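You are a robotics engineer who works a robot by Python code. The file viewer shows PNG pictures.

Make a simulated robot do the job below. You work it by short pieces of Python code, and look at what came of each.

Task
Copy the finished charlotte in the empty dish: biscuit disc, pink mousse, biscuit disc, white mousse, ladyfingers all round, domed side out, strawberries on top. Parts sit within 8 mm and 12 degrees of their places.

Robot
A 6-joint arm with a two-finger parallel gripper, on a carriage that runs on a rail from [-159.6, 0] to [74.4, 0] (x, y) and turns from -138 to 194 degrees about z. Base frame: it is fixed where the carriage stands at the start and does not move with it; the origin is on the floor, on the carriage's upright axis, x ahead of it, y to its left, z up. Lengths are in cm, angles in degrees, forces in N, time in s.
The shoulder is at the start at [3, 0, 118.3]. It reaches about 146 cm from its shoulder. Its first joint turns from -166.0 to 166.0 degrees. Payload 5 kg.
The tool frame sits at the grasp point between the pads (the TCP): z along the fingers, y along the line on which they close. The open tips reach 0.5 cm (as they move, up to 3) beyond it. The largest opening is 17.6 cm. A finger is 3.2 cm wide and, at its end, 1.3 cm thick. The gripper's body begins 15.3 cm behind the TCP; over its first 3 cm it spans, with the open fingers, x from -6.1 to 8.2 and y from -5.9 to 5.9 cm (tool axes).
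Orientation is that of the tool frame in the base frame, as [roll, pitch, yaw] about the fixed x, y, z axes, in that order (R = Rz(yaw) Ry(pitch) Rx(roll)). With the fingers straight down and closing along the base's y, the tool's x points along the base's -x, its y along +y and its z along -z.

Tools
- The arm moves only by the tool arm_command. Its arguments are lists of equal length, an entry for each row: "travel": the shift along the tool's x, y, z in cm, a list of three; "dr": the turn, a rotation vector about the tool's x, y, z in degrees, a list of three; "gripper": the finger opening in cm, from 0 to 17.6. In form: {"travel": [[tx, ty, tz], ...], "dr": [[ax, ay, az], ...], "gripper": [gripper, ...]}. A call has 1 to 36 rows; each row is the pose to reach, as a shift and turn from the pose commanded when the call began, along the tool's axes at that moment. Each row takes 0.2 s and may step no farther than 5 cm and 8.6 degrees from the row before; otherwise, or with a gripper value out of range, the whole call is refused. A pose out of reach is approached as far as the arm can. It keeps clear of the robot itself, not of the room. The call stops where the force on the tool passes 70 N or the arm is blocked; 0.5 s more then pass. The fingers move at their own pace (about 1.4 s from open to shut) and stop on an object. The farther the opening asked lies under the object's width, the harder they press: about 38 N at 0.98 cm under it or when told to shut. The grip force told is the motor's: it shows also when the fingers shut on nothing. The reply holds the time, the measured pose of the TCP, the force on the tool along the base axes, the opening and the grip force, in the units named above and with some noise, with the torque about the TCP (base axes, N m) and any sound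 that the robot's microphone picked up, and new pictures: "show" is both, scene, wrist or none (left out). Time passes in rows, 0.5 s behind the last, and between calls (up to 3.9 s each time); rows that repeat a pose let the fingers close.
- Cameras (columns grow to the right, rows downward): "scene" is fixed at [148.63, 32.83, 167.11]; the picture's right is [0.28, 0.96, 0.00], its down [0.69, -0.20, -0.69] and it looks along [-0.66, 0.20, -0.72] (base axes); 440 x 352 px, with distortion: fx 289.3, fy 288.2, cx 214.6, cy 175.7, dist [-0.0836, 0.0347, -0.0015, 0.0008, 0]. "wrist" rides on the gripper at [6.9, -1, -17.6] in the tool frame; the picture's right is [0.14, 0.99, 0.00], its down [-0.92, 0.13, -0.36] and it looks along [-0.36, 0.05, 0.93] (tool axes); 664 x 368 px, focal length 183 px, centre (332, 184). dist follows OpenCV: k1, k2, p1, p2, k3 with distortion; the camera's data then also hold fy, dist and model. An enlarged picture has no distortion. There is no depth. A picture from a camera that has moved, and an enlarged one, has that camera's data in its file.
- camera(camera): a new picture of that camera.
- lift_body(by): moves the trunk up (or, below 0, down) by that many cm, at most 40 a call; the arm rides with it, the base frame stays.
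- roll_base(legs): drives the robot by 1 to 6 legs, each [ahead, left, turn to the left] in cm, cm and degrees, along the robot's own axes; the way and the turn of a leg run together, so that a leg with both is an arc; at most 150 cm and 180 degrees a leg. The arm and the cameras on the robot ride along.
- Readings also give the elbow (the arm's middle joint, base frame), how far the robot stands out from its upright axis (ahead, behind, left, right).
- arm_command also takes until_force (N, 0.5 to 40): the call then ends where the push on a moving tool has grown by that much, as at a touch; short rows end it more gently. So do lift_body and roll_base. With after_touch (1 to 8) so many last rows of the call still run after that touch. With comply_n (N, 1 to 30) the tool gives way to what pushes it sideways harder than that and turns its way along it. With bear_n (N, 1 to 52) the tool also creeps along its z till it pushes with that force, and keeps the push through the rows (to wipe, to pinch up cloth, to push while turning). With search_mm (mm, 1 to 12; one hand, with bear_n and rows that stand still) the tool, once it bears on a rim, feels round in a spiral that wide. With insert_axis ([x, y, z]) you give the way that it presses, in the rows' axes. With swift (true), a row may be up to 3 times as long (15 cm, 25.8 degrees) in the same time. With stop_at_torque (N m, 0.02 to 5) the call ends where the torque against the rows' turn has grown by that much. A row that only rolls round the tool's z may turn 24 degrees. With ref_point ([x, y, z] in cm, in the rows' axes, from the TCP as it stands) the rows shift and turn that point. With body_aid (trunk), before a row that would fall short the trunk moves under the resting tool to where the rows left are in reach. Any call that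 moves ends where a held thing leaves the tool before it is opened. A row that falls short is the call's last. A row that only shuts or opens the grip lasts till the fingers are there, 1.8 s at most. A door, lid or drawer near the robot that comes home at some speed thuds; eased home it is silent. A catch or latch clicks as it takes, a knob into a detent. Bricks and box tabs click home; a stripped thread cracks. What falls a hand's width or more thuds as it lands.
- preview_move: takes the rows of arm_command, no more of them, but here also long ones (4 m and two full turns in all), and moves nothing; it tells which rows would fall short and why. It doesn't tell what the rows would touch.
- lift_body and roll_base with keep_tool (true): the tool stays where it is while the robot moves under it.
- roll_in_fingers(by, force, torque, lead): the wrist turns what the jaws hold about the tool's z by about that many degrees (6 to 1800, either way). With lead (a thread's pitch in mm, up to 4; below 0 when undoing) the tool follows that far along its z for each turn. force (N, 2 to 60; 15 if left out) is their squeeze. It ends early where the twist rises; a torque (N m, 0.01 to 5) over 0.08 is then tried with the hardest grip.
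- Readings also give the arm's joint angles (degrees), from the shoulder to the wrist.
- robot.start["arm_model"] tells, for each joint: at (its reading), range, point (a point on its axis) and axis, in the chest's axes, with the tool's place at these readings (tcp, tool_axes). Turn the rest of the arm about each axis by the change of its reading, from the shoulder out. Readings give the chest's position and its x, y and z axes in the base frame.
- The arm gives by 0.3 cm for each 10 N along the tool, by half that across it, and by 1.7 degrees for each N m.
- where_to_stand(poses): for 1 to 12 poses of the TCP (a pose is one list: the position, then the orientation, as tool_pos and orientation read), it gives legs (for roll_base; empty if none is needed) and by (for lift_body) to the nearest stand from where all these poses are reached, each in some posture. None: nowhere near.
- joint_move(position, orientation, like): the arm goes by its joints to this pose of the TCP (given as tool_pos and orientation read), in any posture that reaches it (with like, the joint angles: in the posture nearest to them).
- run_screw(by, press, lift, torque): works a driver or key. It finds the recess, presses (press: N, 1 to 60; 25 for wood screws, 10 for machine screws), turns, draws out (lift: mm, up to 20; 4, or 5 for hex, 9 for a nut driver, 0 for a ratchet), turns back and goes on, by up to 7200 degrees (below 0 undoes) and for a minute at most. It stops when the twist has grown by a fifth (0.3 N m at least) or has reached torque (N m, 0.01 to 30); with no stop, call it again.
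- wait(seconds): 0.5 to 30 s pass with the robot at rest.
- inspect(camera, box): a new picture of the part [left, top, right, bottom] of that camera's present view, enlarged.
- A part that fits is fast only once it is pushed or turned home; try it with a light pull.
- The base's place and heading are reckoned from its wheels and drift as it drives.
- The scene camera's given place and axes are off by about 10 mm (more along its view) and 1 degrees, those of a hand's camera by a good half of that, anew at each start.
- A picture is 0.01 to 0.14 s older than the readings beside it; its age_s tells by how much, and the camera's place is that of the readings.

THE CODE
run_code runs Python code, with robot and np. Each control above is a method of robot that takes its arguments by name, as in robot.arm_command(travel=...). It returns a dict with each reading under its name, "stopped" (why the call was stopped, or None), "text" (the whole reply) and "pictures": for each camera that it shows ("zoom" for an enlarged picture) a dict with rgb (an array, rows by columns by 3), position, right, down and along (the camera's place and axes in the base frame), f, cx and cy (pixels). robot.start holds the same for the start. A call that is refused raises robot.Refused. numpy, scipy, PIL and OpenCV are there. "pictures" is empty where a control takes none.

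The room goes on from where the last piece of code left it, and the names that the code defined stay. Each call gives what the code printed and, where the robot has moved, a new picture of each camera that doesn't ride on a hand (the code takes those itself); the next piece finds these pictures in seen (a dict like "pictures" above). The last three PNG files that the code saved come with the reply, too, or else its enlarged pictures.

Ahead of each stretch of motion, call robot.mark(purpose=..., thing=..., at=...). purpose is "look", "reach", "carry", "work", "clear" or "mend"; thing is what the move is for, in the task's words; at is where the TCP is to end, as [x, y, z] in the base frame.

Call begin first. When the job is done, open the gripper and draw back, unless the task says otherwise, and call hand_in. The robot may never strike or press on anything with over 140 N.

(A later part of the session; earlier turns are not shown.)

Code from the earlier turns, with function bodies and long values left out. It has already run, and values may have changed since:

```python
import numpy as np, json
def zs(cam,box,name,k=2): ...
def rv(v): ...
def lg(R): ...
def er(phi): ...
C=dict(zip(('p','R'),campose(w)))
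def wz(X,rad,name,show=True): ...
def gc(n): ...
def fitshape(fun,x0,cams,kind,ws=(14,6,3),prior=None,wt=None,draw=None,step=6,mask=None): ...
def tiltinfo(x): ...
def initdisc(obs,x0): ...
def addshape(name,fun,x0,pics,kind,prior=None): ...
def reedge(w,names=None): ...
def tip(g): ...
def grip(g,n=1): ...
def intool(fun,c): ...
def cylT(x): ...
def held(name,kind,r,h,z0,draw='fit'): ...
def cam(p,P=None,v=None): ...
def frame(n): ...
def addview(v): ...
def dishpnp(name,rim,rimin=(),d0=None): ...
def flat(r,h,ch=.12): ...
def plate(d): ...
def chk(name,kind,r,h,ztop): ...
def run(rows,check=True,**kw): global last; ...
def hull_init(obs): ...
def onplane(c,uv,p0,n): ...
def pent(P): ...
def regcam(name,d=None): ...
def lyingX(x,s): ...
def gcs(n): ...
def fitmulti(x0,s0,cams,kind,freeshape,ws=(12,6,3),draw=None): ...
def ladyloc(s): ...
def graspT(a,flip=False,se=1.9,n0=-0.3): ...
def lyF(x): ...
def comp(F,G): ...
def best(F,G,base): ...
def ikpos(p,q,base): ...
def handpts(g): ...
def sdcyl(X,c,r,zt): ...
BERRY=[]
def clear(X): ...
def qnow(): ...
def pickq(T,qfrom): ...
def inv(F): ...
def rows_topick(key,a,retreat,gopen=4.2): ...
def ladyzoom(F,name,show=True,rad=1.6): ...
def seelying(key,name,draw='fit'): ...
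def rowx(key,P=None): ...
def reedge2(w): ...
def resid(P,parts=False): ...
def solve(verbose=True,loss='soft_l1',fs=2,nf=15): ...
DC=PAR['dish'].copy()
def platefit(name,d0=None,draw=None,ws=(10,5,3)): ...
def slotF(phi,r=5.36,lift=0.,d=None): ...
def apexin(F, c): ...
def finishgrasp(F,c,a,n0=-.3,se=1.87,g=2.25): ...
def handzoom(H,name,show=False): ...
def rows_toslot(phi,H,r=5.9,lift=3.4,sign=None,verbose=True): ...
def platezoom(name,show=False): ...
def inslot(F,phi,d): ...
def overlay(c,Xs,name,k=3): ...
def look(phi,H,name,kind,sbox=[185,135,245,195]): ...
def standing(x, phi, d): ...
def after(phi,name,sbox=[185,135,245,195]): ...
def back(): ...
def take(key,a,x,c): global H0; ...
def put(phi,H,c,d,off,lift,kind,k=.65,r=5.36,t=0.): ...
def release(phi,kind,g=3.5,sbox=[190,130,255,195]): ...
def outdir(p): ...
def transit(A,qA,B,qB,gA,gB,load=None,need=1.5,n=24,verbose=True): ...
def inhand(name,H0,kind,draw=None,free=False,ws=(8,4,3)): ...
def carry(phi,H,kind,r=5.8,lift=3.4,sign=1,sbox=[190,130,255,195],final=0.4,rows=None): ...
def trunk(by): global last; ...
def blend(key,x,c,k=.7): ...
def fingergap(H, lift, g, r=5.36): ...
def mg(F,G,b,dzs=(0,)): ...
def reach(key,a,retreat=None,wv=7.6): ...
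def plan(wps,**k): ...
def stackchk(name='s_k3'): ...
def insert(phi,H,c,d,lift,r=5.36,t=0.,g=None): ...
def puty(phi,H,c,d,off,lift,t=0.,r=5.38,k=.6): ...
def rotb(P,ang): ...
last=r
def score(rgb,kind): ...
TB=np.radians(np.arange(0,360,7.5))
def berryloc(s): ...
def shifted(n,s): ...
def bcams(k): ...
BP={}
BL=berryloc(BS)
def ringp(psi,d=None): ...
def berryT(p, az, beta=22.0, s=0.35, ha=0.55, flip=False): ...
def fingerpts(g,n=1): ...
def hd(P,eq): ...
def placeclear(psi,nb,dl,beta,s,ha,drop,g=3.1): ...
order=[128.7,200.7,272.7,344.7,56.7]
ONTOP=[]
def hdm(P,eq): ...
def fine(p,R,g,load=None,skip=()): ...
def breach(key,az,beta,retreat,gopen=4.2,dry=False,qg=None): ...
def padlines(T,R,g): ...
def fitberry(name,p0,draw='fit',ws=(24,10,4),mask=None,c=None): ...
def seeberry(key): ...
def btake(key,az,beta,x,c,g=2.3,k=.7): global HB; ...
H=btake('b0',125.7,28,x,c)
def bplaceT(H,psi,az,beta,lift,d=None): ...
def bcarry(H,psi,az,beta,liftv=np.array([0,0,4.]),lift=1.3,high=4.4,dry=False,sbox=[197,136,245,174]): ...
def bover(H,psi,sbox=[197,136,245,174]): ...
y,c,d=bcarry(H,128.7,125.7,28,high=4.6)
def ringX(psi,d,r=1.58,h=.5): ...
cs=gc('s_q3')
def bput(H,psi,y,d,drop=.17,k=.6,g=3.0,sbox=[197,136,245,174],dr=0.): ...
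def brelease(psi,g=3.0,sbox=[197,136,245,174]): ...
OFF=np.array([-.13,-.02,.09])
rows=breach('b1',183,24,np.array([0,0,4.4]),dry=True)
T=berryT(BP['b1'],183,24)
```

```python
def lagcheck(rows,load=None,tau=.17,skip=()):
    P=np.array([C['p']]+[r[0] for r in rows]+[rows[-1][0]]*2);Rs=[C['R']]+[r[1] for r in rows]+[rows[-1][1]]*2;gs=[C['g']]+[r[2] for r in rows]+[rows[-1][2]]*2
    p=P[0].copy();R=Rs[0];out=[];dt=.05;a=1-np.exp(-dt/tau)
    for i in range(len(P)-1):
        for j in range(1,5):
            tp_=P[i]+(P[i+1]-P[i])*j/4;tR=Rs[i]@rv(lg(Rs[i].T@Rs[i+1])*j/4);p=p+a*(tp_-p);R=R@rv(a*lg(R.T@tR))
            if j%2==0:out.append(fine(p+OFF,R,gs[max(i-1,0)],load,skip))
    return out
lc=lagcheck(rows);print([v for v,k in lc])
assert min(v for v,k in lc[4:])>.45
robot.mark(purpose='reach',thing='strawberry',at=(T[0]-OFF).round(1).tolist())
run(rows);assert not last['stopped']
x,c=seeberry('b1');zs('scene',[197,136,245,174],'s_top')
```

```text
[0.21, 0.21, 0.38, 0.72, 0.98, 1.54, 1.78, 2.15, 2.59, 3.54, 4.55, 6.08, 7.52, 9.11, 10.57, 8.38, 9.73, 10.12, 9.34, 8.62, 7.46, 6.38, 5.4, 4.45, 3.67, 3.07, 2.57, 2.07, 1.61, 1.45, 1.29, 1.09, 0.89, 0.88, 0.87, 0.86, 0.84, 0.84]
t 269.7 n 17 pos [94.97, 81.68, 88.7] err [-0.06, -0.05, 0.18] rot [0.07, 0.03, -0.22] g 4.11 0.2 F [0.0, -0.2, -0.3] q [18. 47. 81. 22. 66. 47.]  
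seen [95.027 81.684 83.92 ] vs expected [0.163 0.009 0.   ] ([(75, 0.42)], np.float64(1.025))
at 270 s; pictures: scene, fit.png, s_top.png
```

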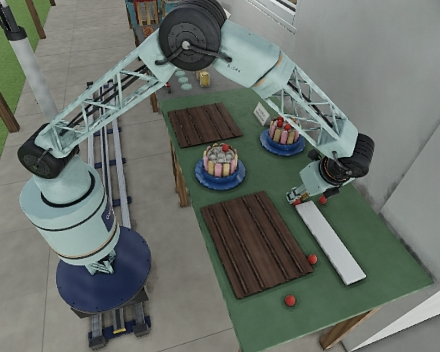

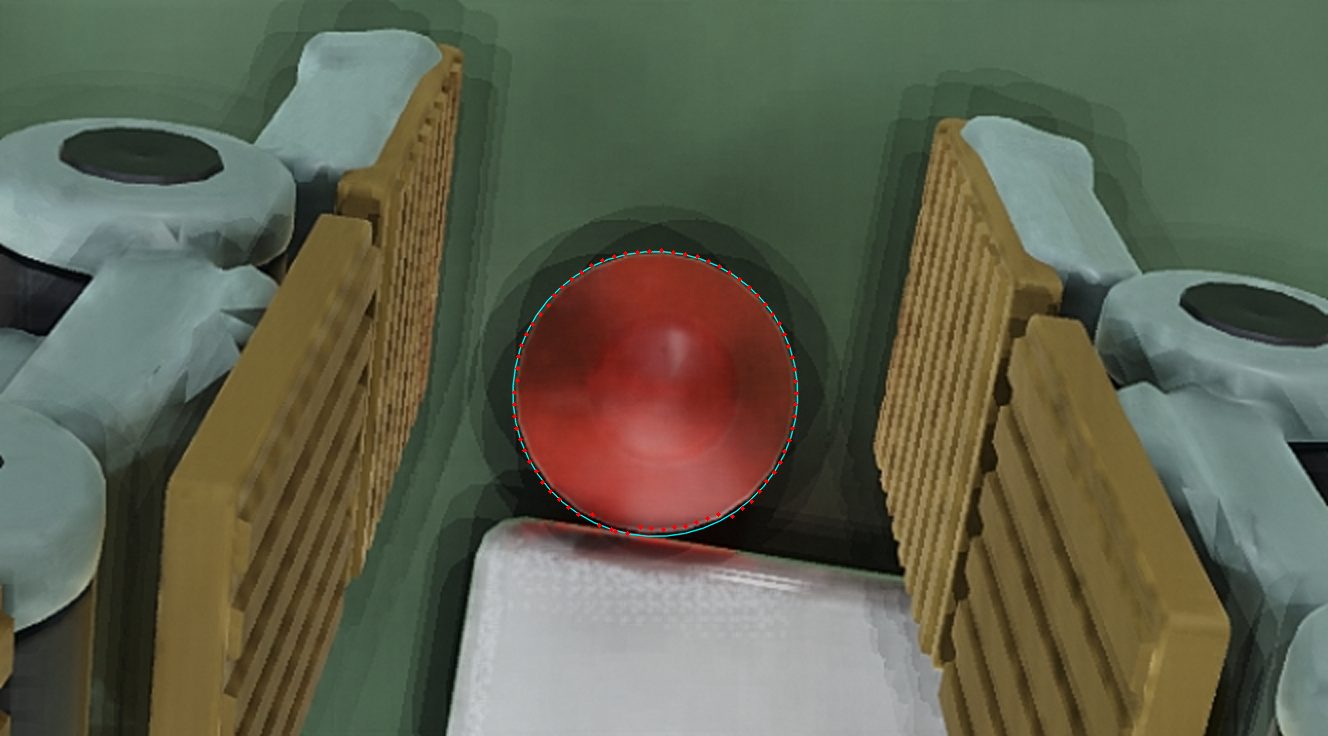

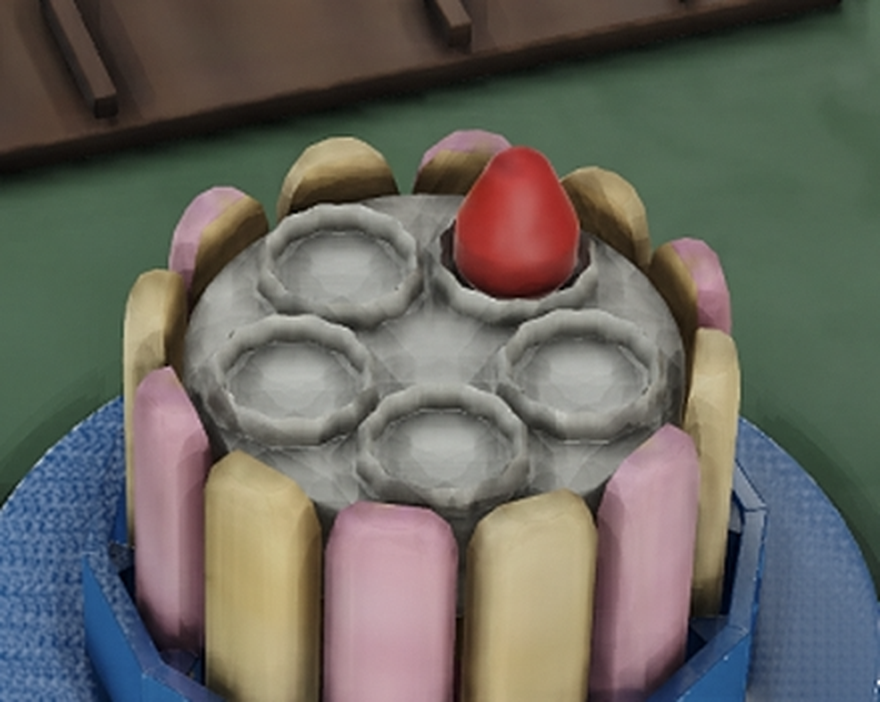

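```python
H=btake('b1',183,24,x,c,g=2.28)
rows=bcarry(H,200.7,206.7,24,liftv=np.array([-.6,0,4.2]),high=5.2,dry=True)
print([v for v,k in lagcheck(rows,H[0]+BL[::6]@H[1].T)])
```

```text
move [ 0.163  0.009 -0.922] nominal [-0.   0.  -0.9]
t 271.1 n 4 pos [95.36, 81.83, 87.86] err [0.01, 0.03, 0.25] rot [0.08, 0.01, -0.22] g 2.59 7.2 F [0.5, 0.0, 0.3] q [18. 48. 81. 22. 66. 46.]  
berry [95.017 81.741 83.92 ] ([(74, 0.49)], np.float64(1.029)) apex s 0.38 t -0.02 h 0.59
[17. 46. 80. 22. 68. 48.] [  3.  22. 114.  20.  62.  37.]
path 36 (np.float64(1.5), 0, None) clear 1.6
[(0.6, 'strip'), (2.01, 'strip'), (4.71, 'strip'), (6.91, 'strip'), (8.7, 'strip'), (9.54, 'lady'), (7.65, 'lady'), (7.92, 'top0'), (5.51, 'top0'), (3.64, 'top0'), (2.61, 'top0'), (2.4, 'top0'), (2.51, 'top0'), (1.68, 'top0'), (1.28, 'top0'), (1.01, 'top0'), (0.9, 'top0')]
[0.37, 0.48, 0.71, 0.97, 1.86, 3.0, 4.14, 5.27, 6.31, 7.29, 8.18, 9.0, 9.83, 8.92, 8.31, 6.95, 8.6, 7.26, 6.02, 5.21, 4.18, 3.32, 2.82, 2.37, 2.23, 2.21, 2.11, 1.92, 1.69, 1.4, 1.3, 1.19, 1.09, 1.01, 0.96, 0.93, 0.92, 0.91]
at 271 s; pictures: scene, fit2.png
```

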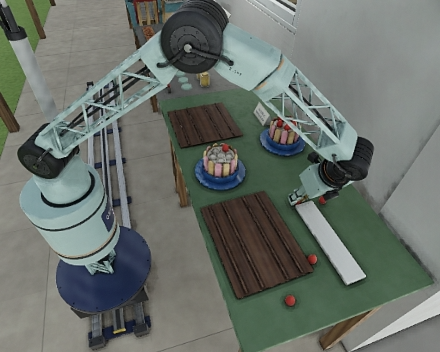

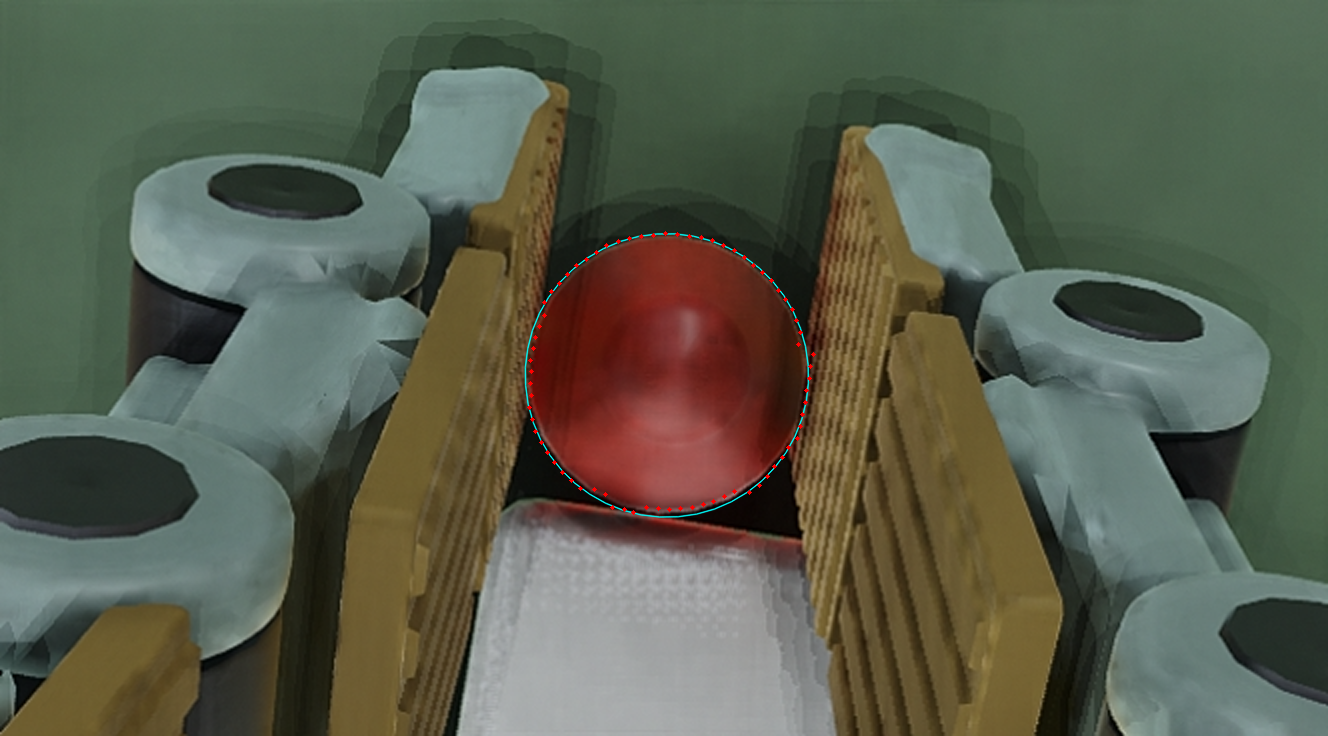

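```python
y,c,d=bcarry(H,200.7,206.7,24,liftv=np.array([-.6,0,4.2]),high=5.2)
overlay(gc('q3'),[ringX(a,d,1.62) for a in order]+[y+BL],'fit2',2)
```

```text
[17. 46. 80. 22. 68. 48.] [  3.  22. 114.  20.  62.  37.]
path 36 (np.float64(1.5), 0, None) clear 1.6
[(0.6, 'strip'), (2.01, 'strip'), (4.71, 'strip'), (6.91, 'strip'), (8.7, 'strip'), (9.54, 'lady'), (7.65, 'lady'), (7.92, 'top0'), (5.51, 'top0'), (3.64, 'top0'), (2.61, 'top0'), (2.4, 'top0'), (2.51, 'top0'), (1.68, 'top0'), (1.28, 'top0'), (1.01, 'top0'), (0.9, 'top0')]
t 275.0 n 17 pos [68.97, 59.38, 98.08] err [-0.15, -0.14, 0.02] rot [0.04, 0.09, -0.13] g 2.59 6.5 F [-0.1, -0.9, 0.0] q [  3.  24. 116.  21.  58.  35.]  
dish [71.462 60.221 88.   ] [(136, 0.22)] off [-0.124 -0.053  0.011]
slip [-0.013 -0.004  0.   ] ([(73, 0.27)], np.float64(0.988))
from ring: r 0.02 t 0.03 z 1.23 (plate z 0.01)
at 275 s; pictures: scene, fit.png, s_q3.png, fit2.png
```

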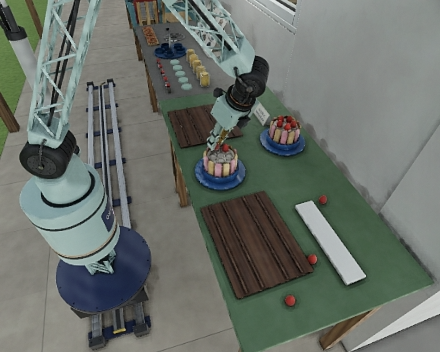

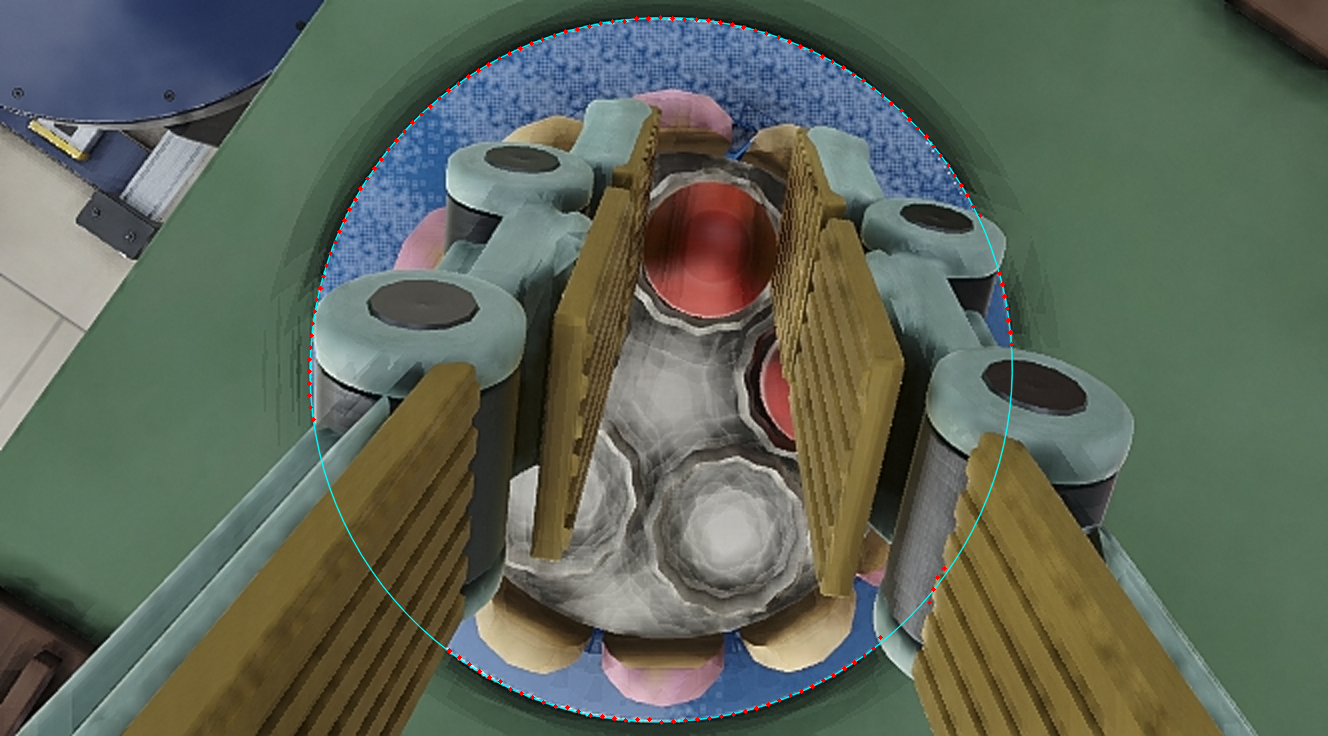

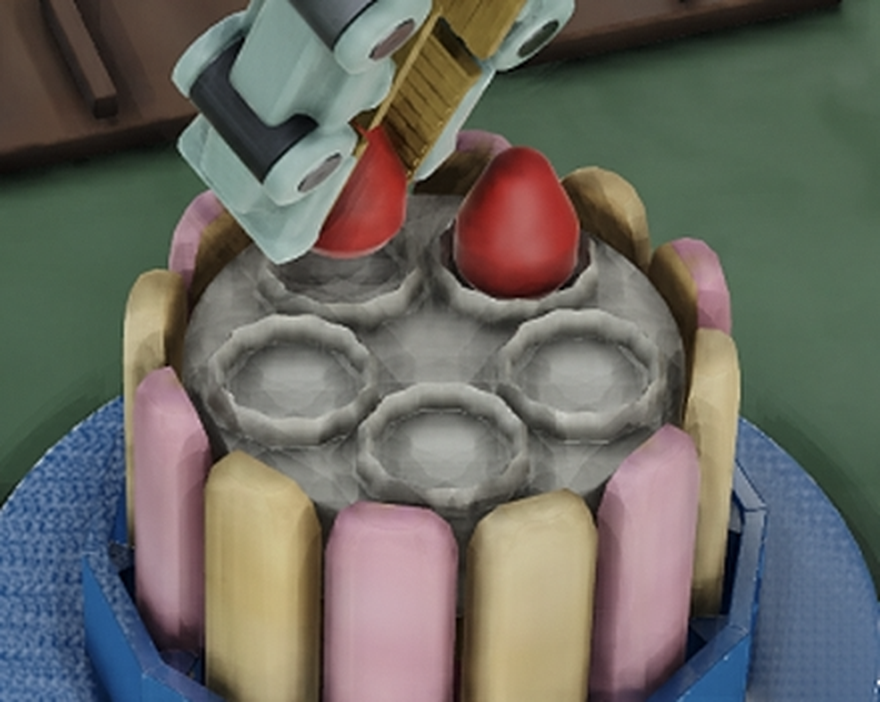

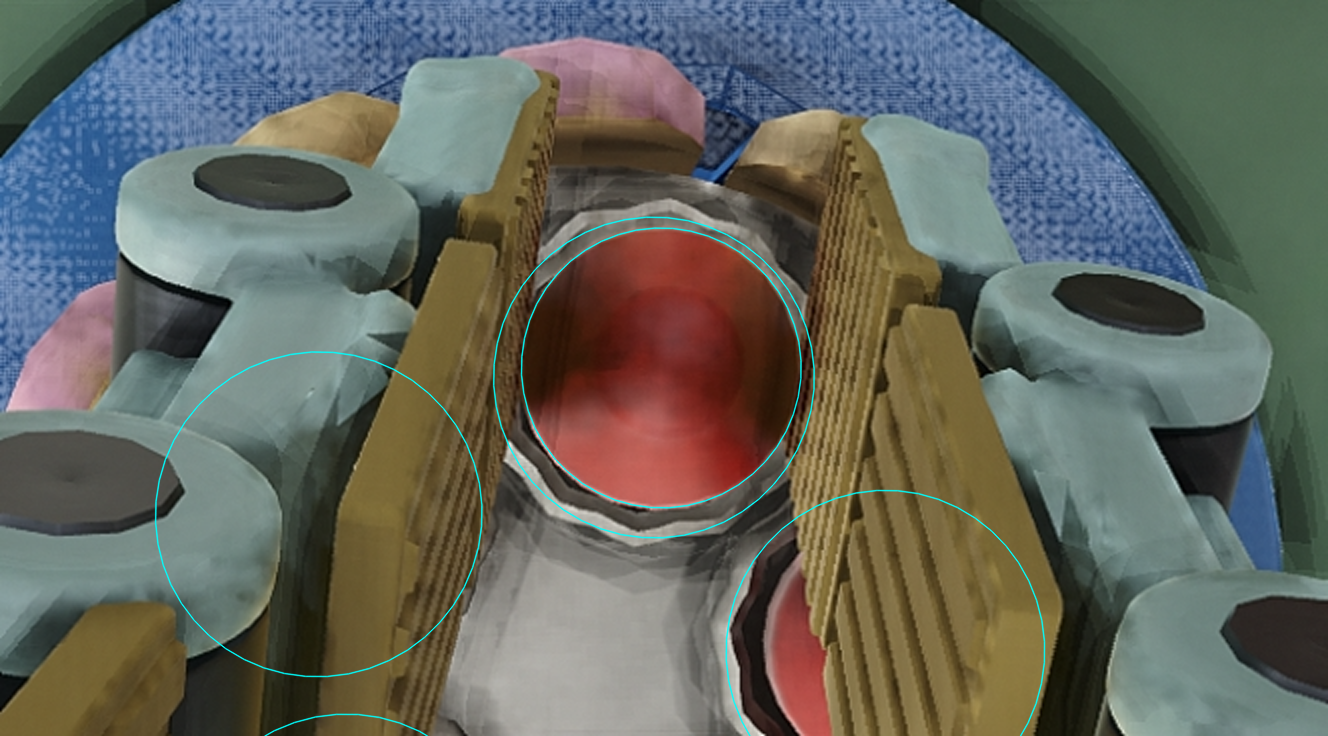

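```python
def brelease(psi,g=3.0,sbox=[197,136,245,174]):
    robot.mark(purpose='clear',thing='strawberry',at=(C['p']+[0,0,4.4]).round(1).tolist());grip(g)
    platezoom('q5_pl');d,info=platefit('q5_pl');p=ringp(psi,np.r_[d[:2],DC[2]]);wz(p[None]+[0,0,1.3],4.2,'q5',False);c=gc('q5')
    overlay(c,[p+BL,ringX(psi,d,1.62)],'fit2',2);print('off',c['T']+DC[:3]-d-C['p'])
    ONTOP.append(ringp(psi));zs('scene',sbox,'s_q5')
bput(H,200.7,y,d,dr=.04)
```

```text
t 275.9 n 4 pos [68.68, 59.46, 97.15] err [-0.21, -0.0, 0.1] rot [0.04, 0.07, -0.12] g 2.59 7.2 F [0.4, -0.1, 0.2] q [  3.  25. 116.  22.  57.  35.]  
from ring: r 0.13 t -0.00 z 0.25 (plate z 0.01)
t 276.7 n 1 pos [68.69, 59.46, 97.17] err [-0.2, -0.0, 0.12] rot [0.07, 0.04, -0.12] g 3.0 0.1 F [-0.2, -0.3, -0.3] q [  3.  25. 116.  22.  57.  35.]  
off [-0.247 -0.082  0.118]
at 277 s; pictures: scene, fit2.png, s_q5.png
```

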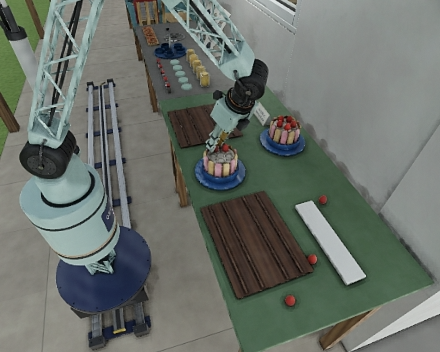

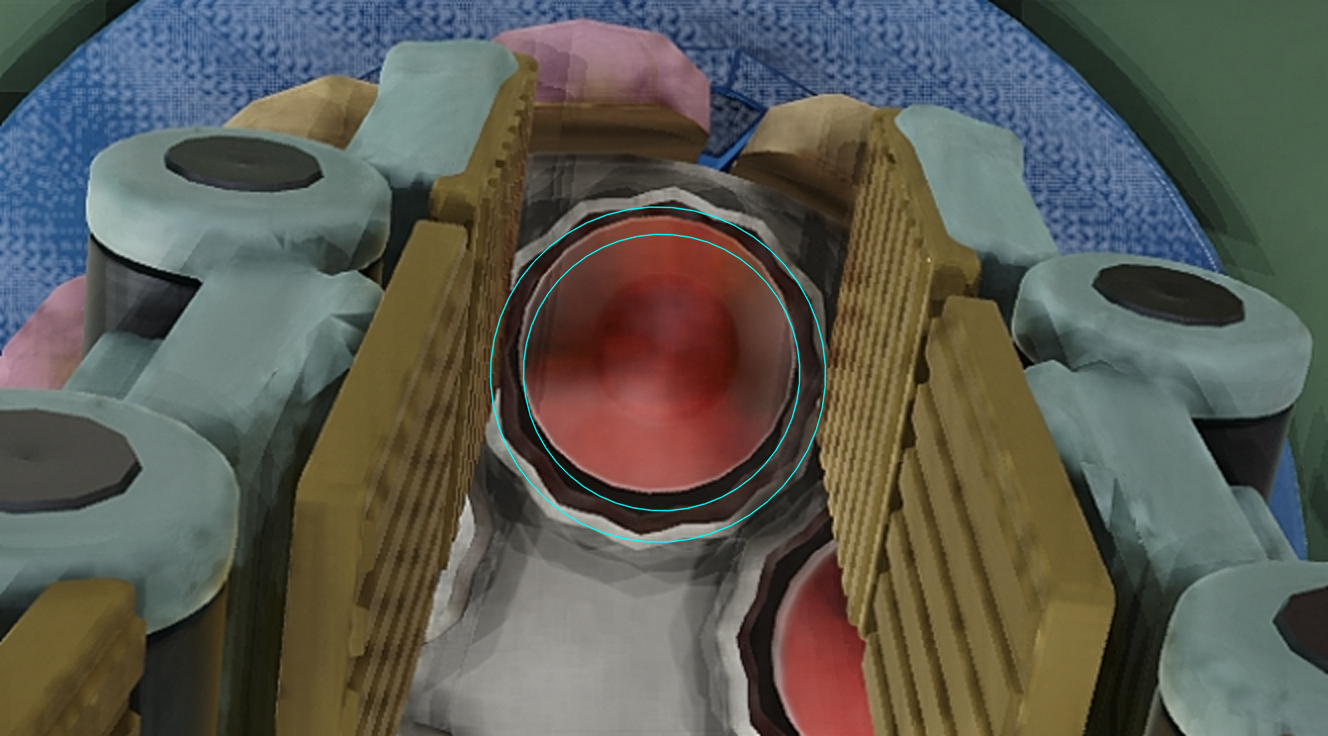

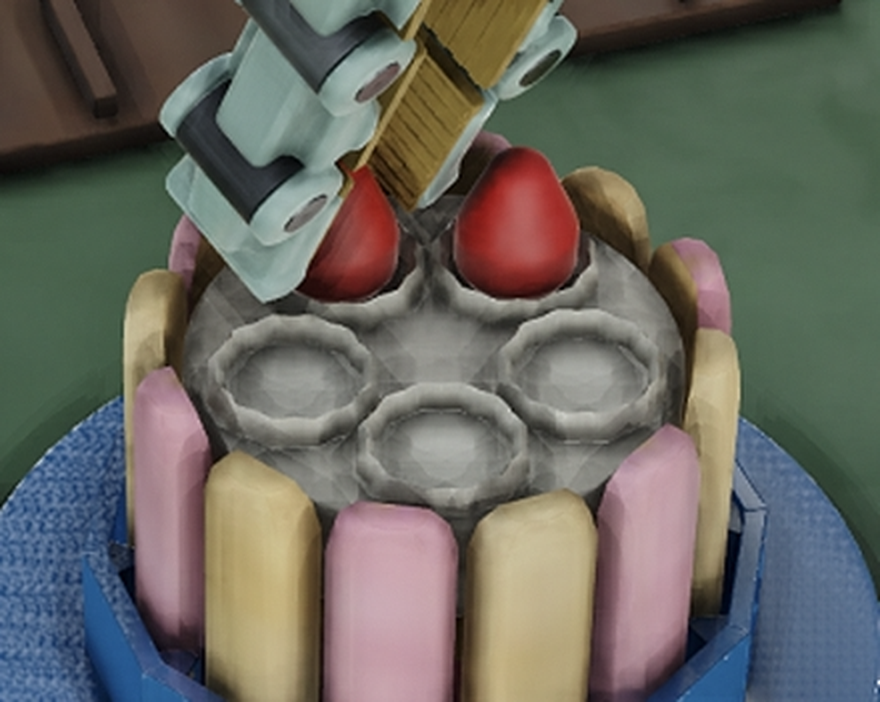

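```python
ONTOP[1]=ringp(200.7)+.17*er(200.7)
def breach2(key,az,beta):
    T=berryT(BP[key],az,beta);print('at grasp',fine(T[0],T[1],4.2,skip=[key]));assert fine(T[0],T[1],4.2,skip=[key])[0]>.35
    rows=breach(key,az,beta,np.array([0,0,4.4]),dry=True)
    lc=lagcheck(rows);print([v for v,k in lc]);assert min(v for v,k in lc[4:])>.45 and min(v for v,k in lc)>.12
    robot.mark(purpose='reach',thing='strawberry',at=(T[0]-OFF).round(1).tolist())
    run(rows);assert not last['stopped']
    out=seeberry(key);zs('scene',[197,136,245,174],'s_top');return out
x,c=breach2('b3',268,26)
```

```text
at grasp (0.49, 'board')
[  3.  22. 114.  20.  62.  36.] [ 20.  57.  56. -12.  90. -27.]
path 53 (np.float64(3.0), 0, None) clear 2.1
[(0.42, 'top1'), (1.58, 'top1'), (2.58, 'top0'), (4.48, 'top0'), (6.64, 'top0'), (9.88, 'top0'), (13.31, 'top0'), (12.92, 'strip'), (12.25, 'strip'), (11.45, 'strip'), (10.42, 'strip'), (9.39, 'strip'), (8.33, 'b3'), (5.84, 'b3'), (3.95, 'b3'), (2.84, 'b3'), (2.26, 'b3'), (1.56, 'b3'), (1.19, 'b3'), (0.94, 'b3'), (0.84, 'b3')]
[0.2, 0.25, 0.49, 0.83, 1.18, 1.41, 1.92, 2.96, 3.95, 5.03, 6.09, 7.4, 9.11, 10.85, 12.53, 13.26, 12.99, 12.69, 12.36, 11.99, 11.58, 11.14, 10.6, 10.12, 9.61, 9.09, 8.57, 7.73, 6.49, 5.32, 4.3, 3.65, 3.06, 2.44, 2.17, 1.82, 1.46, 1.36, 1.24, 1.12, 1.03, 0.95, 0.9, 0.88, 0.86, 0.85]
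t 281.2 n 21 pos [116.98, 75.7, 88.95] err [-0.01, -0.16, 0.17] rot [-0.11, -0.36, 0.04] g 4.13 0.1 F [-0.3, -0.5, -0.3] q [ 20.  58.  58. -12.  87. -26.]  
seen [117.072  75.353  83.92 ] vs expected [0.061 0.059 0.   ] ([(73, 0.26)], np.float64(1.024))
at 281 s; pictures: scene, fit.png, s_top.png
```

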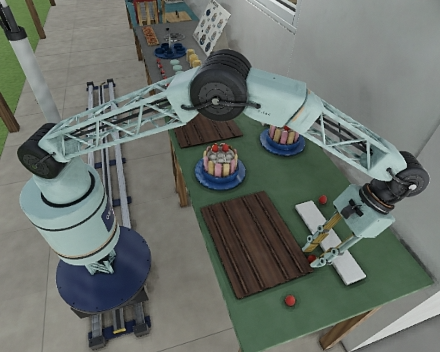

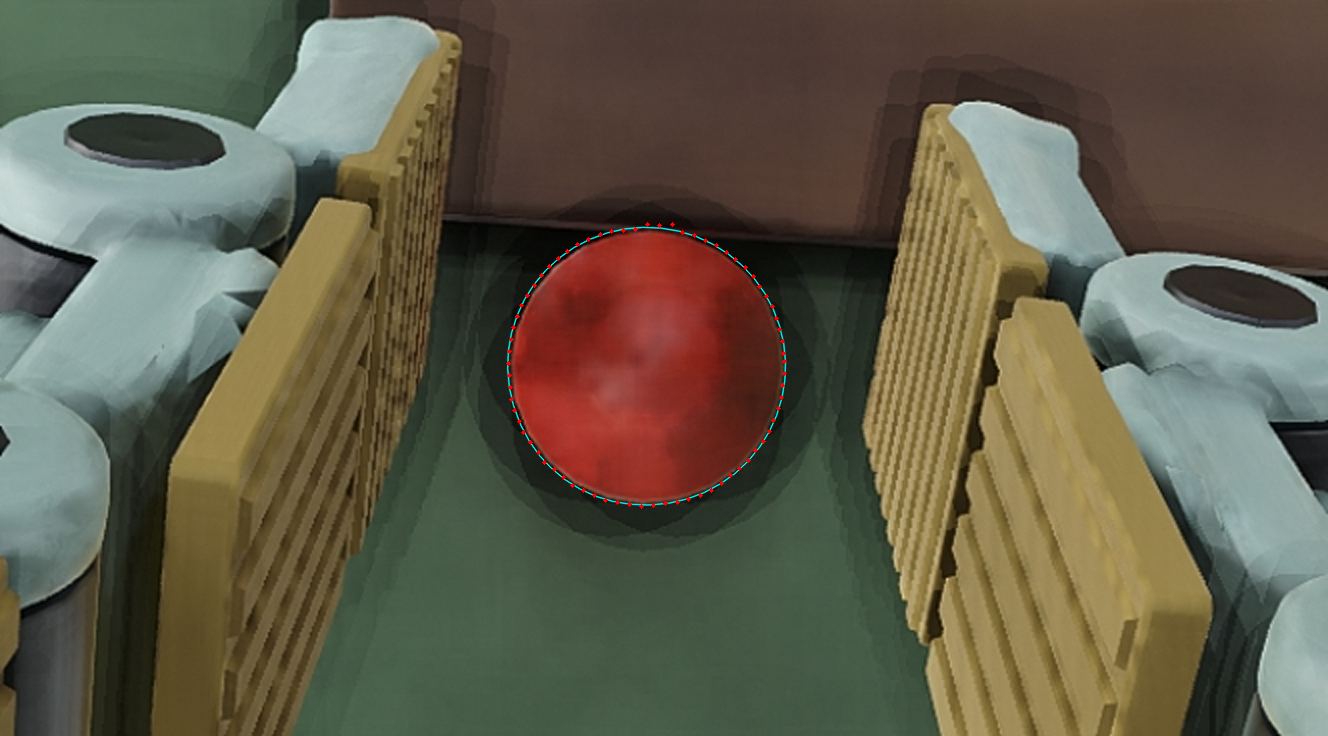

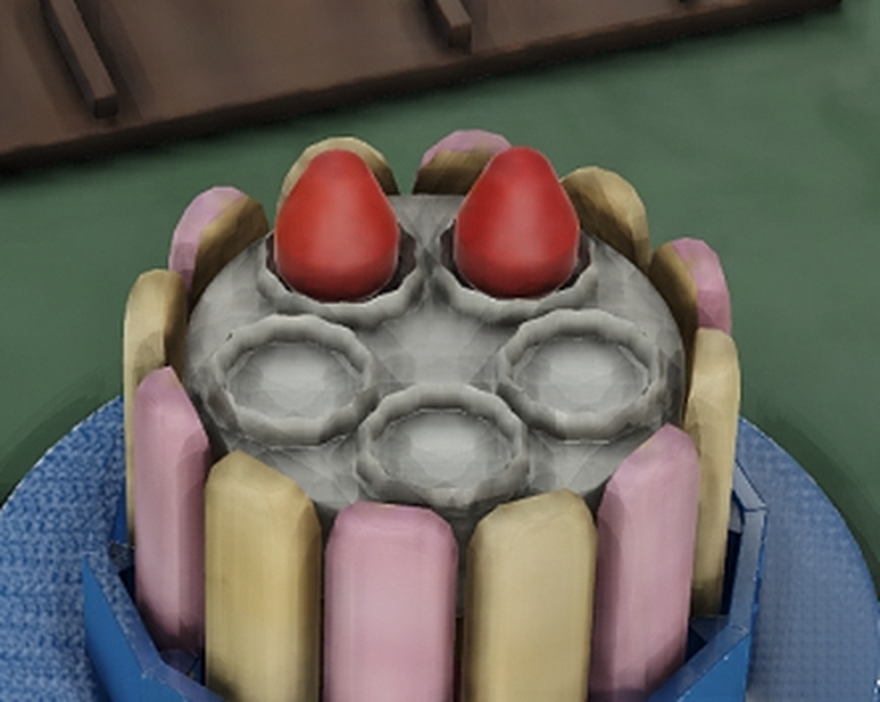

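```python
def bcarry2(H,psi,az,beta,liftv,high=5.2):
    rows=bcarry(H,psi,az,beta,liftv=liftv,high=high,dry=True)
    lc=[v for v,k in lagcheck(rows,H[0]+BL[::6]@H[1].T)];print(lc);assert min(lc[3:])>.45
    robot.mark(purpose='carry',thing='strawberry',at=(bplaceT(H,psi,az,beta,.17)[0]-OFF).round(1).tolist())
    run(rows);assert not last['stopped']
    y,c,d=bover(H,psi);overlay(gc('q3'),[ringX(a,d,1.62) for a in order]+[y+BL],'fit2',2);return y,c,d
H=btake('b3',268,26,x,c,g=2.28)
assert 2.48<last['grip_width']<2.66 and last['finger_force']>4
y,c,d=bcarry2(H,272.7,277.7,26,np.array([0,.5,4.6]))
```

```text
move [ 0.061  0.059 -1.061] nominal [-0.  -0.  -0.9]
t 282.8 n 4 pos [116.9, 75.67, 87.92] err [-0.11, 0.02, 0.18] rot [-0.05, -0.2, 0.03] g 2.58 7.3 F [0.0, 0.3, -0.2] q [ 20.  58.  58. -12.  87. -26.]  
berry [117.003  75.489  83.92 ] ([(74, 0.28)], np.float64(1.026)) apex s 0.37 t -0.03 h 0.53
[ 20.  57.  55. -12.  91. -27.] [ -7.  25. 108.  -5.  72.  -9.]
path 50 (np.float64(0.0), 0, None) clear 1.5
[(0.89, 'board'), (2.24, 'board'), (4.61, 'strip'), (6.02, 'strip'), (7.38, 'board'), (8.39, 'board'), (9.3, 'board'), (10.13, 'board'), (10.89, 'board'), (11.29, 'lady'), (9.96, 'lady'), (10.51, 'top0'), (8.05, 'top0'), (6.18, 'top0'), (4.5, 'top1'), (3.47, 'top1'), (2.63, 'top1'), (1.6, 'top1'), (1.17, 'top1'), (0.9, 'top1'), (0.79, 'top1')]
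[0.49, 0.62, 1.02, 1.46, 2.1, 3.18, 4.15, 5.01, 5.76, 6.42, 7.03, 7.59, 8.1, 8.59, 9.05, 9.49, 9.91, 10.31, 10.69, 11.05, 11.4, 11.31, 9.7, 12.34, 11.2, 9.92, 8.7, 7.54, 6.66, 5.88, 5.04, 4.15, 3.61, 3.11, 2.63, 2.17, 1.73, 1.49, 1.3, 1.13, 1.01, 0.91, 0.86, 0.83, 0.81, 0.8]
t 287.3 n 21 pos [71.5, 57.78, 98.16] err [-0.11, 0.11, 0.17] rot [-0.07, -0.29, -0.03] g 2.58 7.0 F [-0.8, -0.8, 0.9] q [ -8.  28. 110.  -6.  68.  -8.]  
dish [71.715 60.321 88.133] [(133, 0.03)] off [-0.343  0.096  0.027]
slip [-0.013 -0.013  0.   ] ([(63, 0.43)], np.float64(0.98))
from ring: r -0.11 t -0.20 z 1.38 (plate z 0.14)
at 287 s; pictures: scene, fit.png, s_q3.png, fit2.png
```

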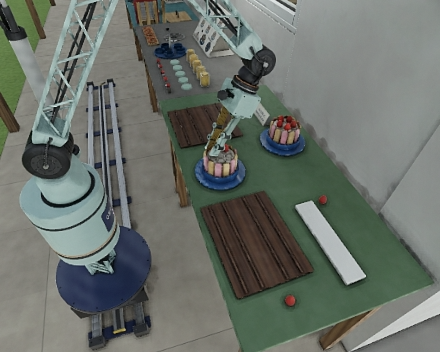

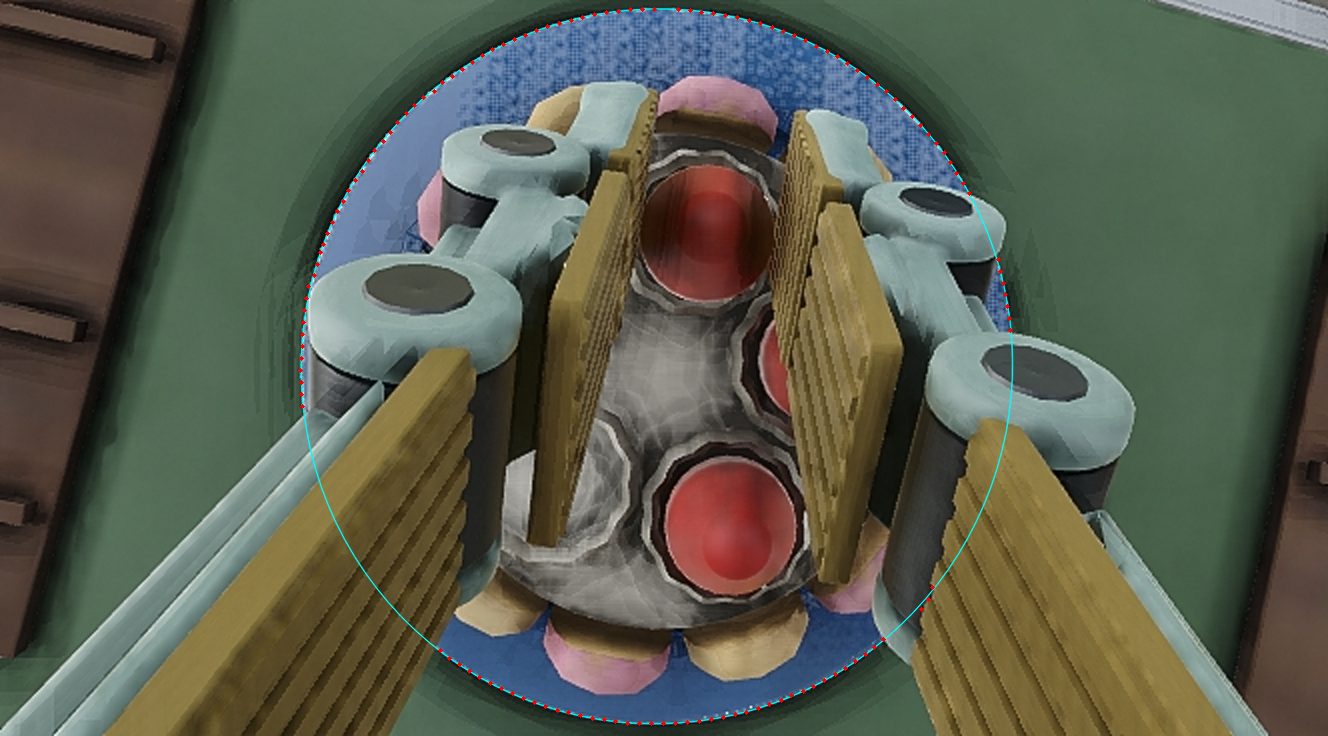

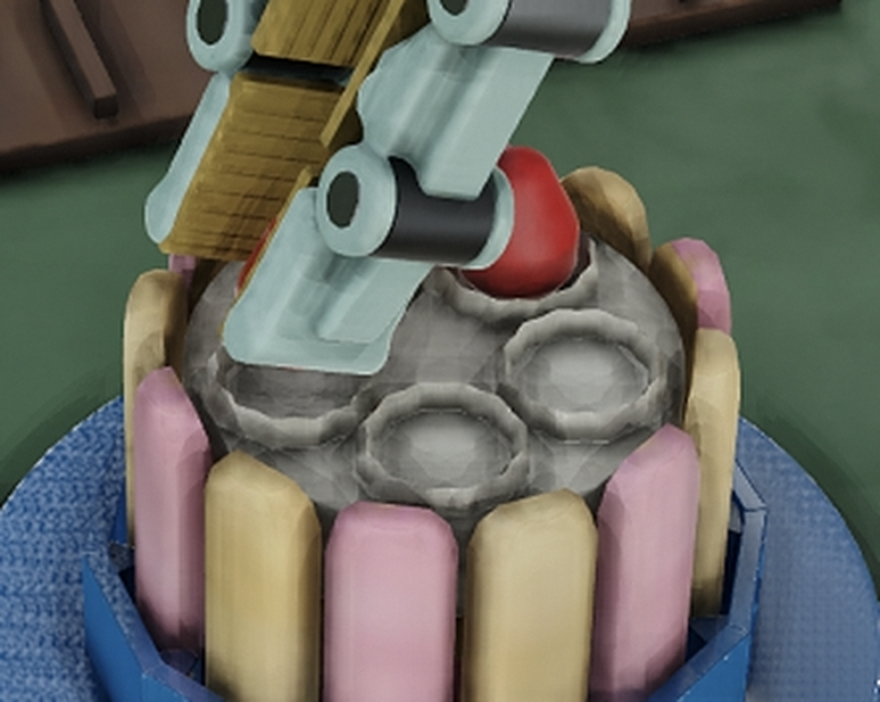

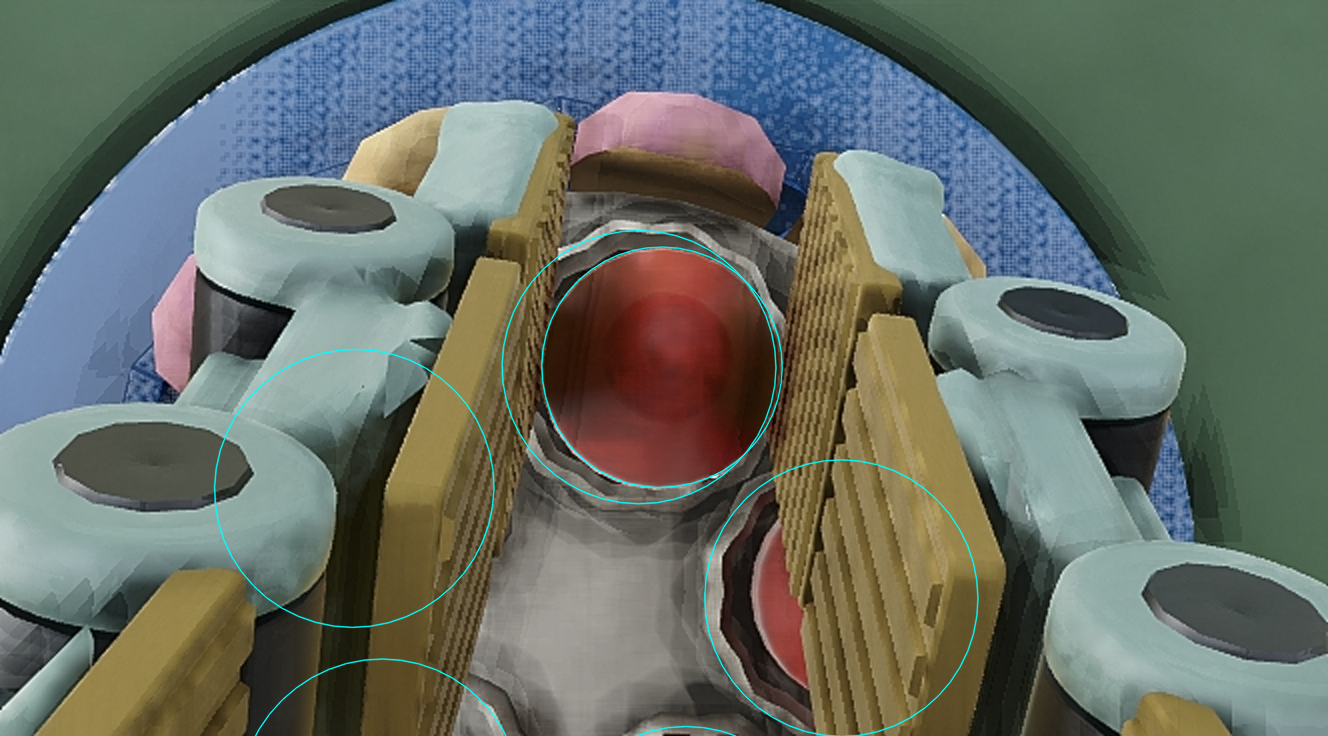

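```python
bput(H,272.7,y,d,dr=.04,k=.7,drop=.22)
```

```text
t 288.5 n 4 pos [71.88, 57.49, 96.94] err [0.04, 0.02, 0.12] rot [-0.07, -0.11, 0.03] g 2.58 7.5 F [0.1, 0.0, -0.2] q [ -7.  28. 110.  -6.  67.  -8.]  
from ring: r 0.09 t 0.16 z 0.17 (plate z 0.13)
t 289.0 n 1 pos [71.88, 57.49, 96.94] err [0.03, 0.02, 0.12] rot [-0.05, -0.11, 0.03] g 3.01 0.2 F [-0.4, 0.6, 0.1] q [ -7.  28. 110.  -6.  67.  -8.]  
off [-0.117  0.012  0.012]
at 289 s; pictures: scene, fit2.png, s_q5.png
```

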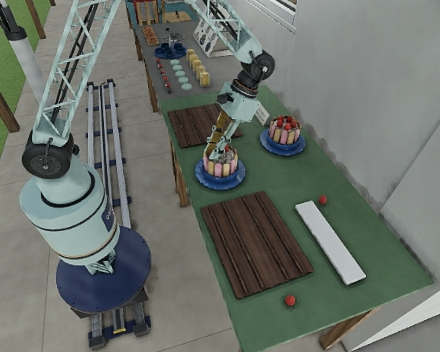

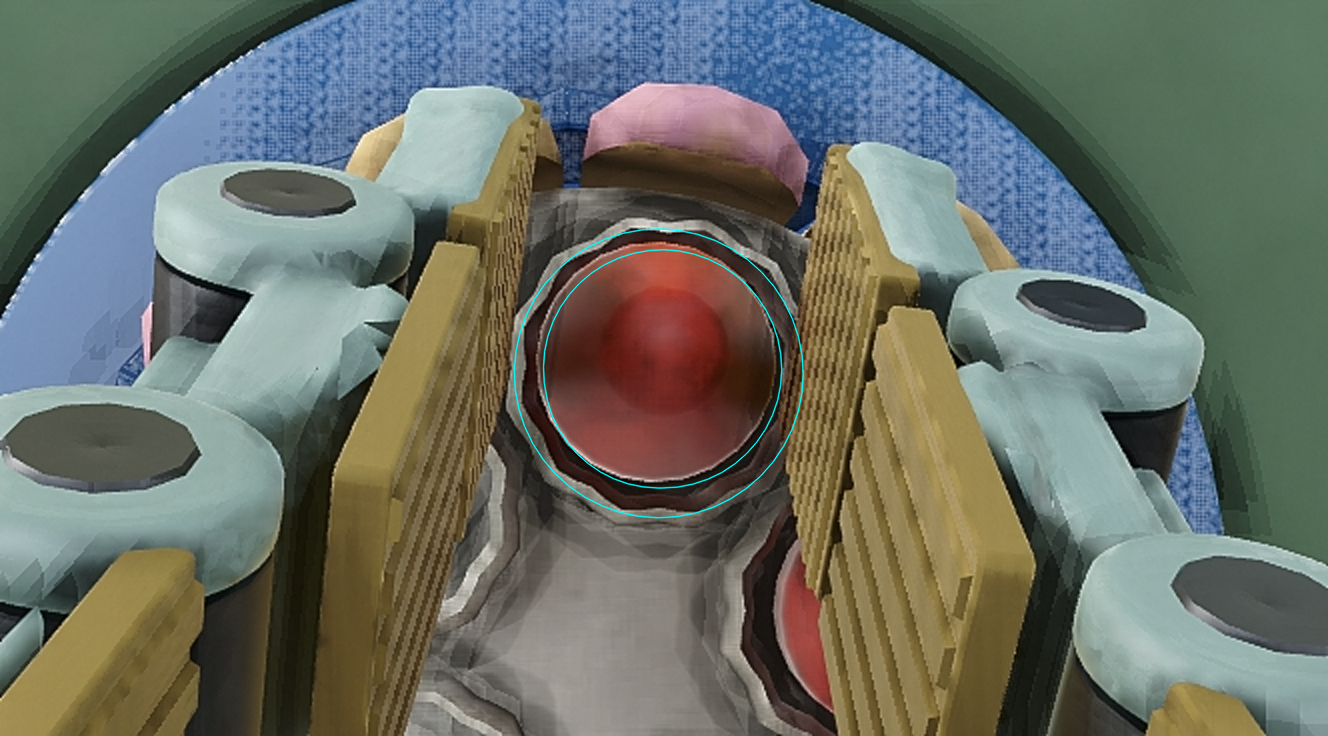

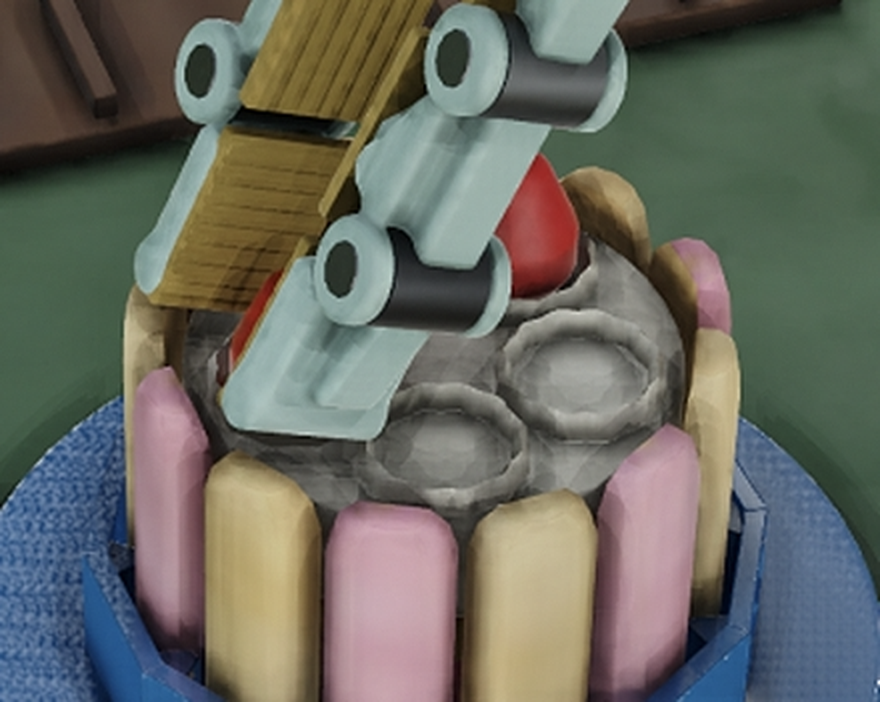

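```python
ONTOP[2]=ringp(272.7)+.07*er(272.7)+.05*er(2.7)
x,c=breach2('b4',305,25)
```

```text
at grasp (1.83, 'board')
[ -7.  26. 108.  -5.  71.  -9.] [ 25.  45.  82. -26.  64. -58.]
path 56 (np.float64(3.0), 0, None) clear 1.9
[(0.29, 'top2'), (1.27, 'top2'), (2.37, 'top2'), (4.6, 'top2'), (8.13, 'top2'), (11.73, 'top2'), (13.75, 'board'), (13.32, 'board'), (12.76, 'board'), (12.09, 'board'), (11.3, 'board'), (10.38, 'board'), (9.39, 'board'), (8.24, 'b4'), (5.87, 'b4'), (4.09, 'b4'), (2.97, 'b4'), (2.28, 'b4'), (1.55, 'b4'), (1.18, 'b4'), (0.93, 'b4'), (0.83, 'b4')]
[0.16, 0.16, 0.33, 0.63, 0.66, 1.07, 1.71, 2.8, 4.01, 5.63, 7.37, 9.2, 10.94, 12.76, 13.77, 13.6, 13.38, 13.13, 12.85, 12.55, 12.21, 11.84, 11.44, 11.01, 10.56, 10.09, 9.6, 9.1, 8.6, 7.66, 6.49, 5.36, 4.44, 3.8, 3.15, 2.67, 2.28, 1.87, 1.5, 1.38, 1.24, 1.11, 1.01, 0.94, 0.89, 0.87, 0.85, 0.84]
t 293.9 n 22 pos [126.37, 63.25, 88.69] err [-0.02, -0.18, 0.11] rot [-0.04, -0.28, -0.22] g 4.14 0.2 F [0.0, -1.1, 0.3] q [ 25.  47.  83. -27.  61. -56.]  
seen [126.451  62.942  83.92 ] vs expected [0.039 0.034 0.   ] ([(98, 0.26)], np.float64(1.022))
at 294 s; pictures: scene, fit.png, s_top.png
```

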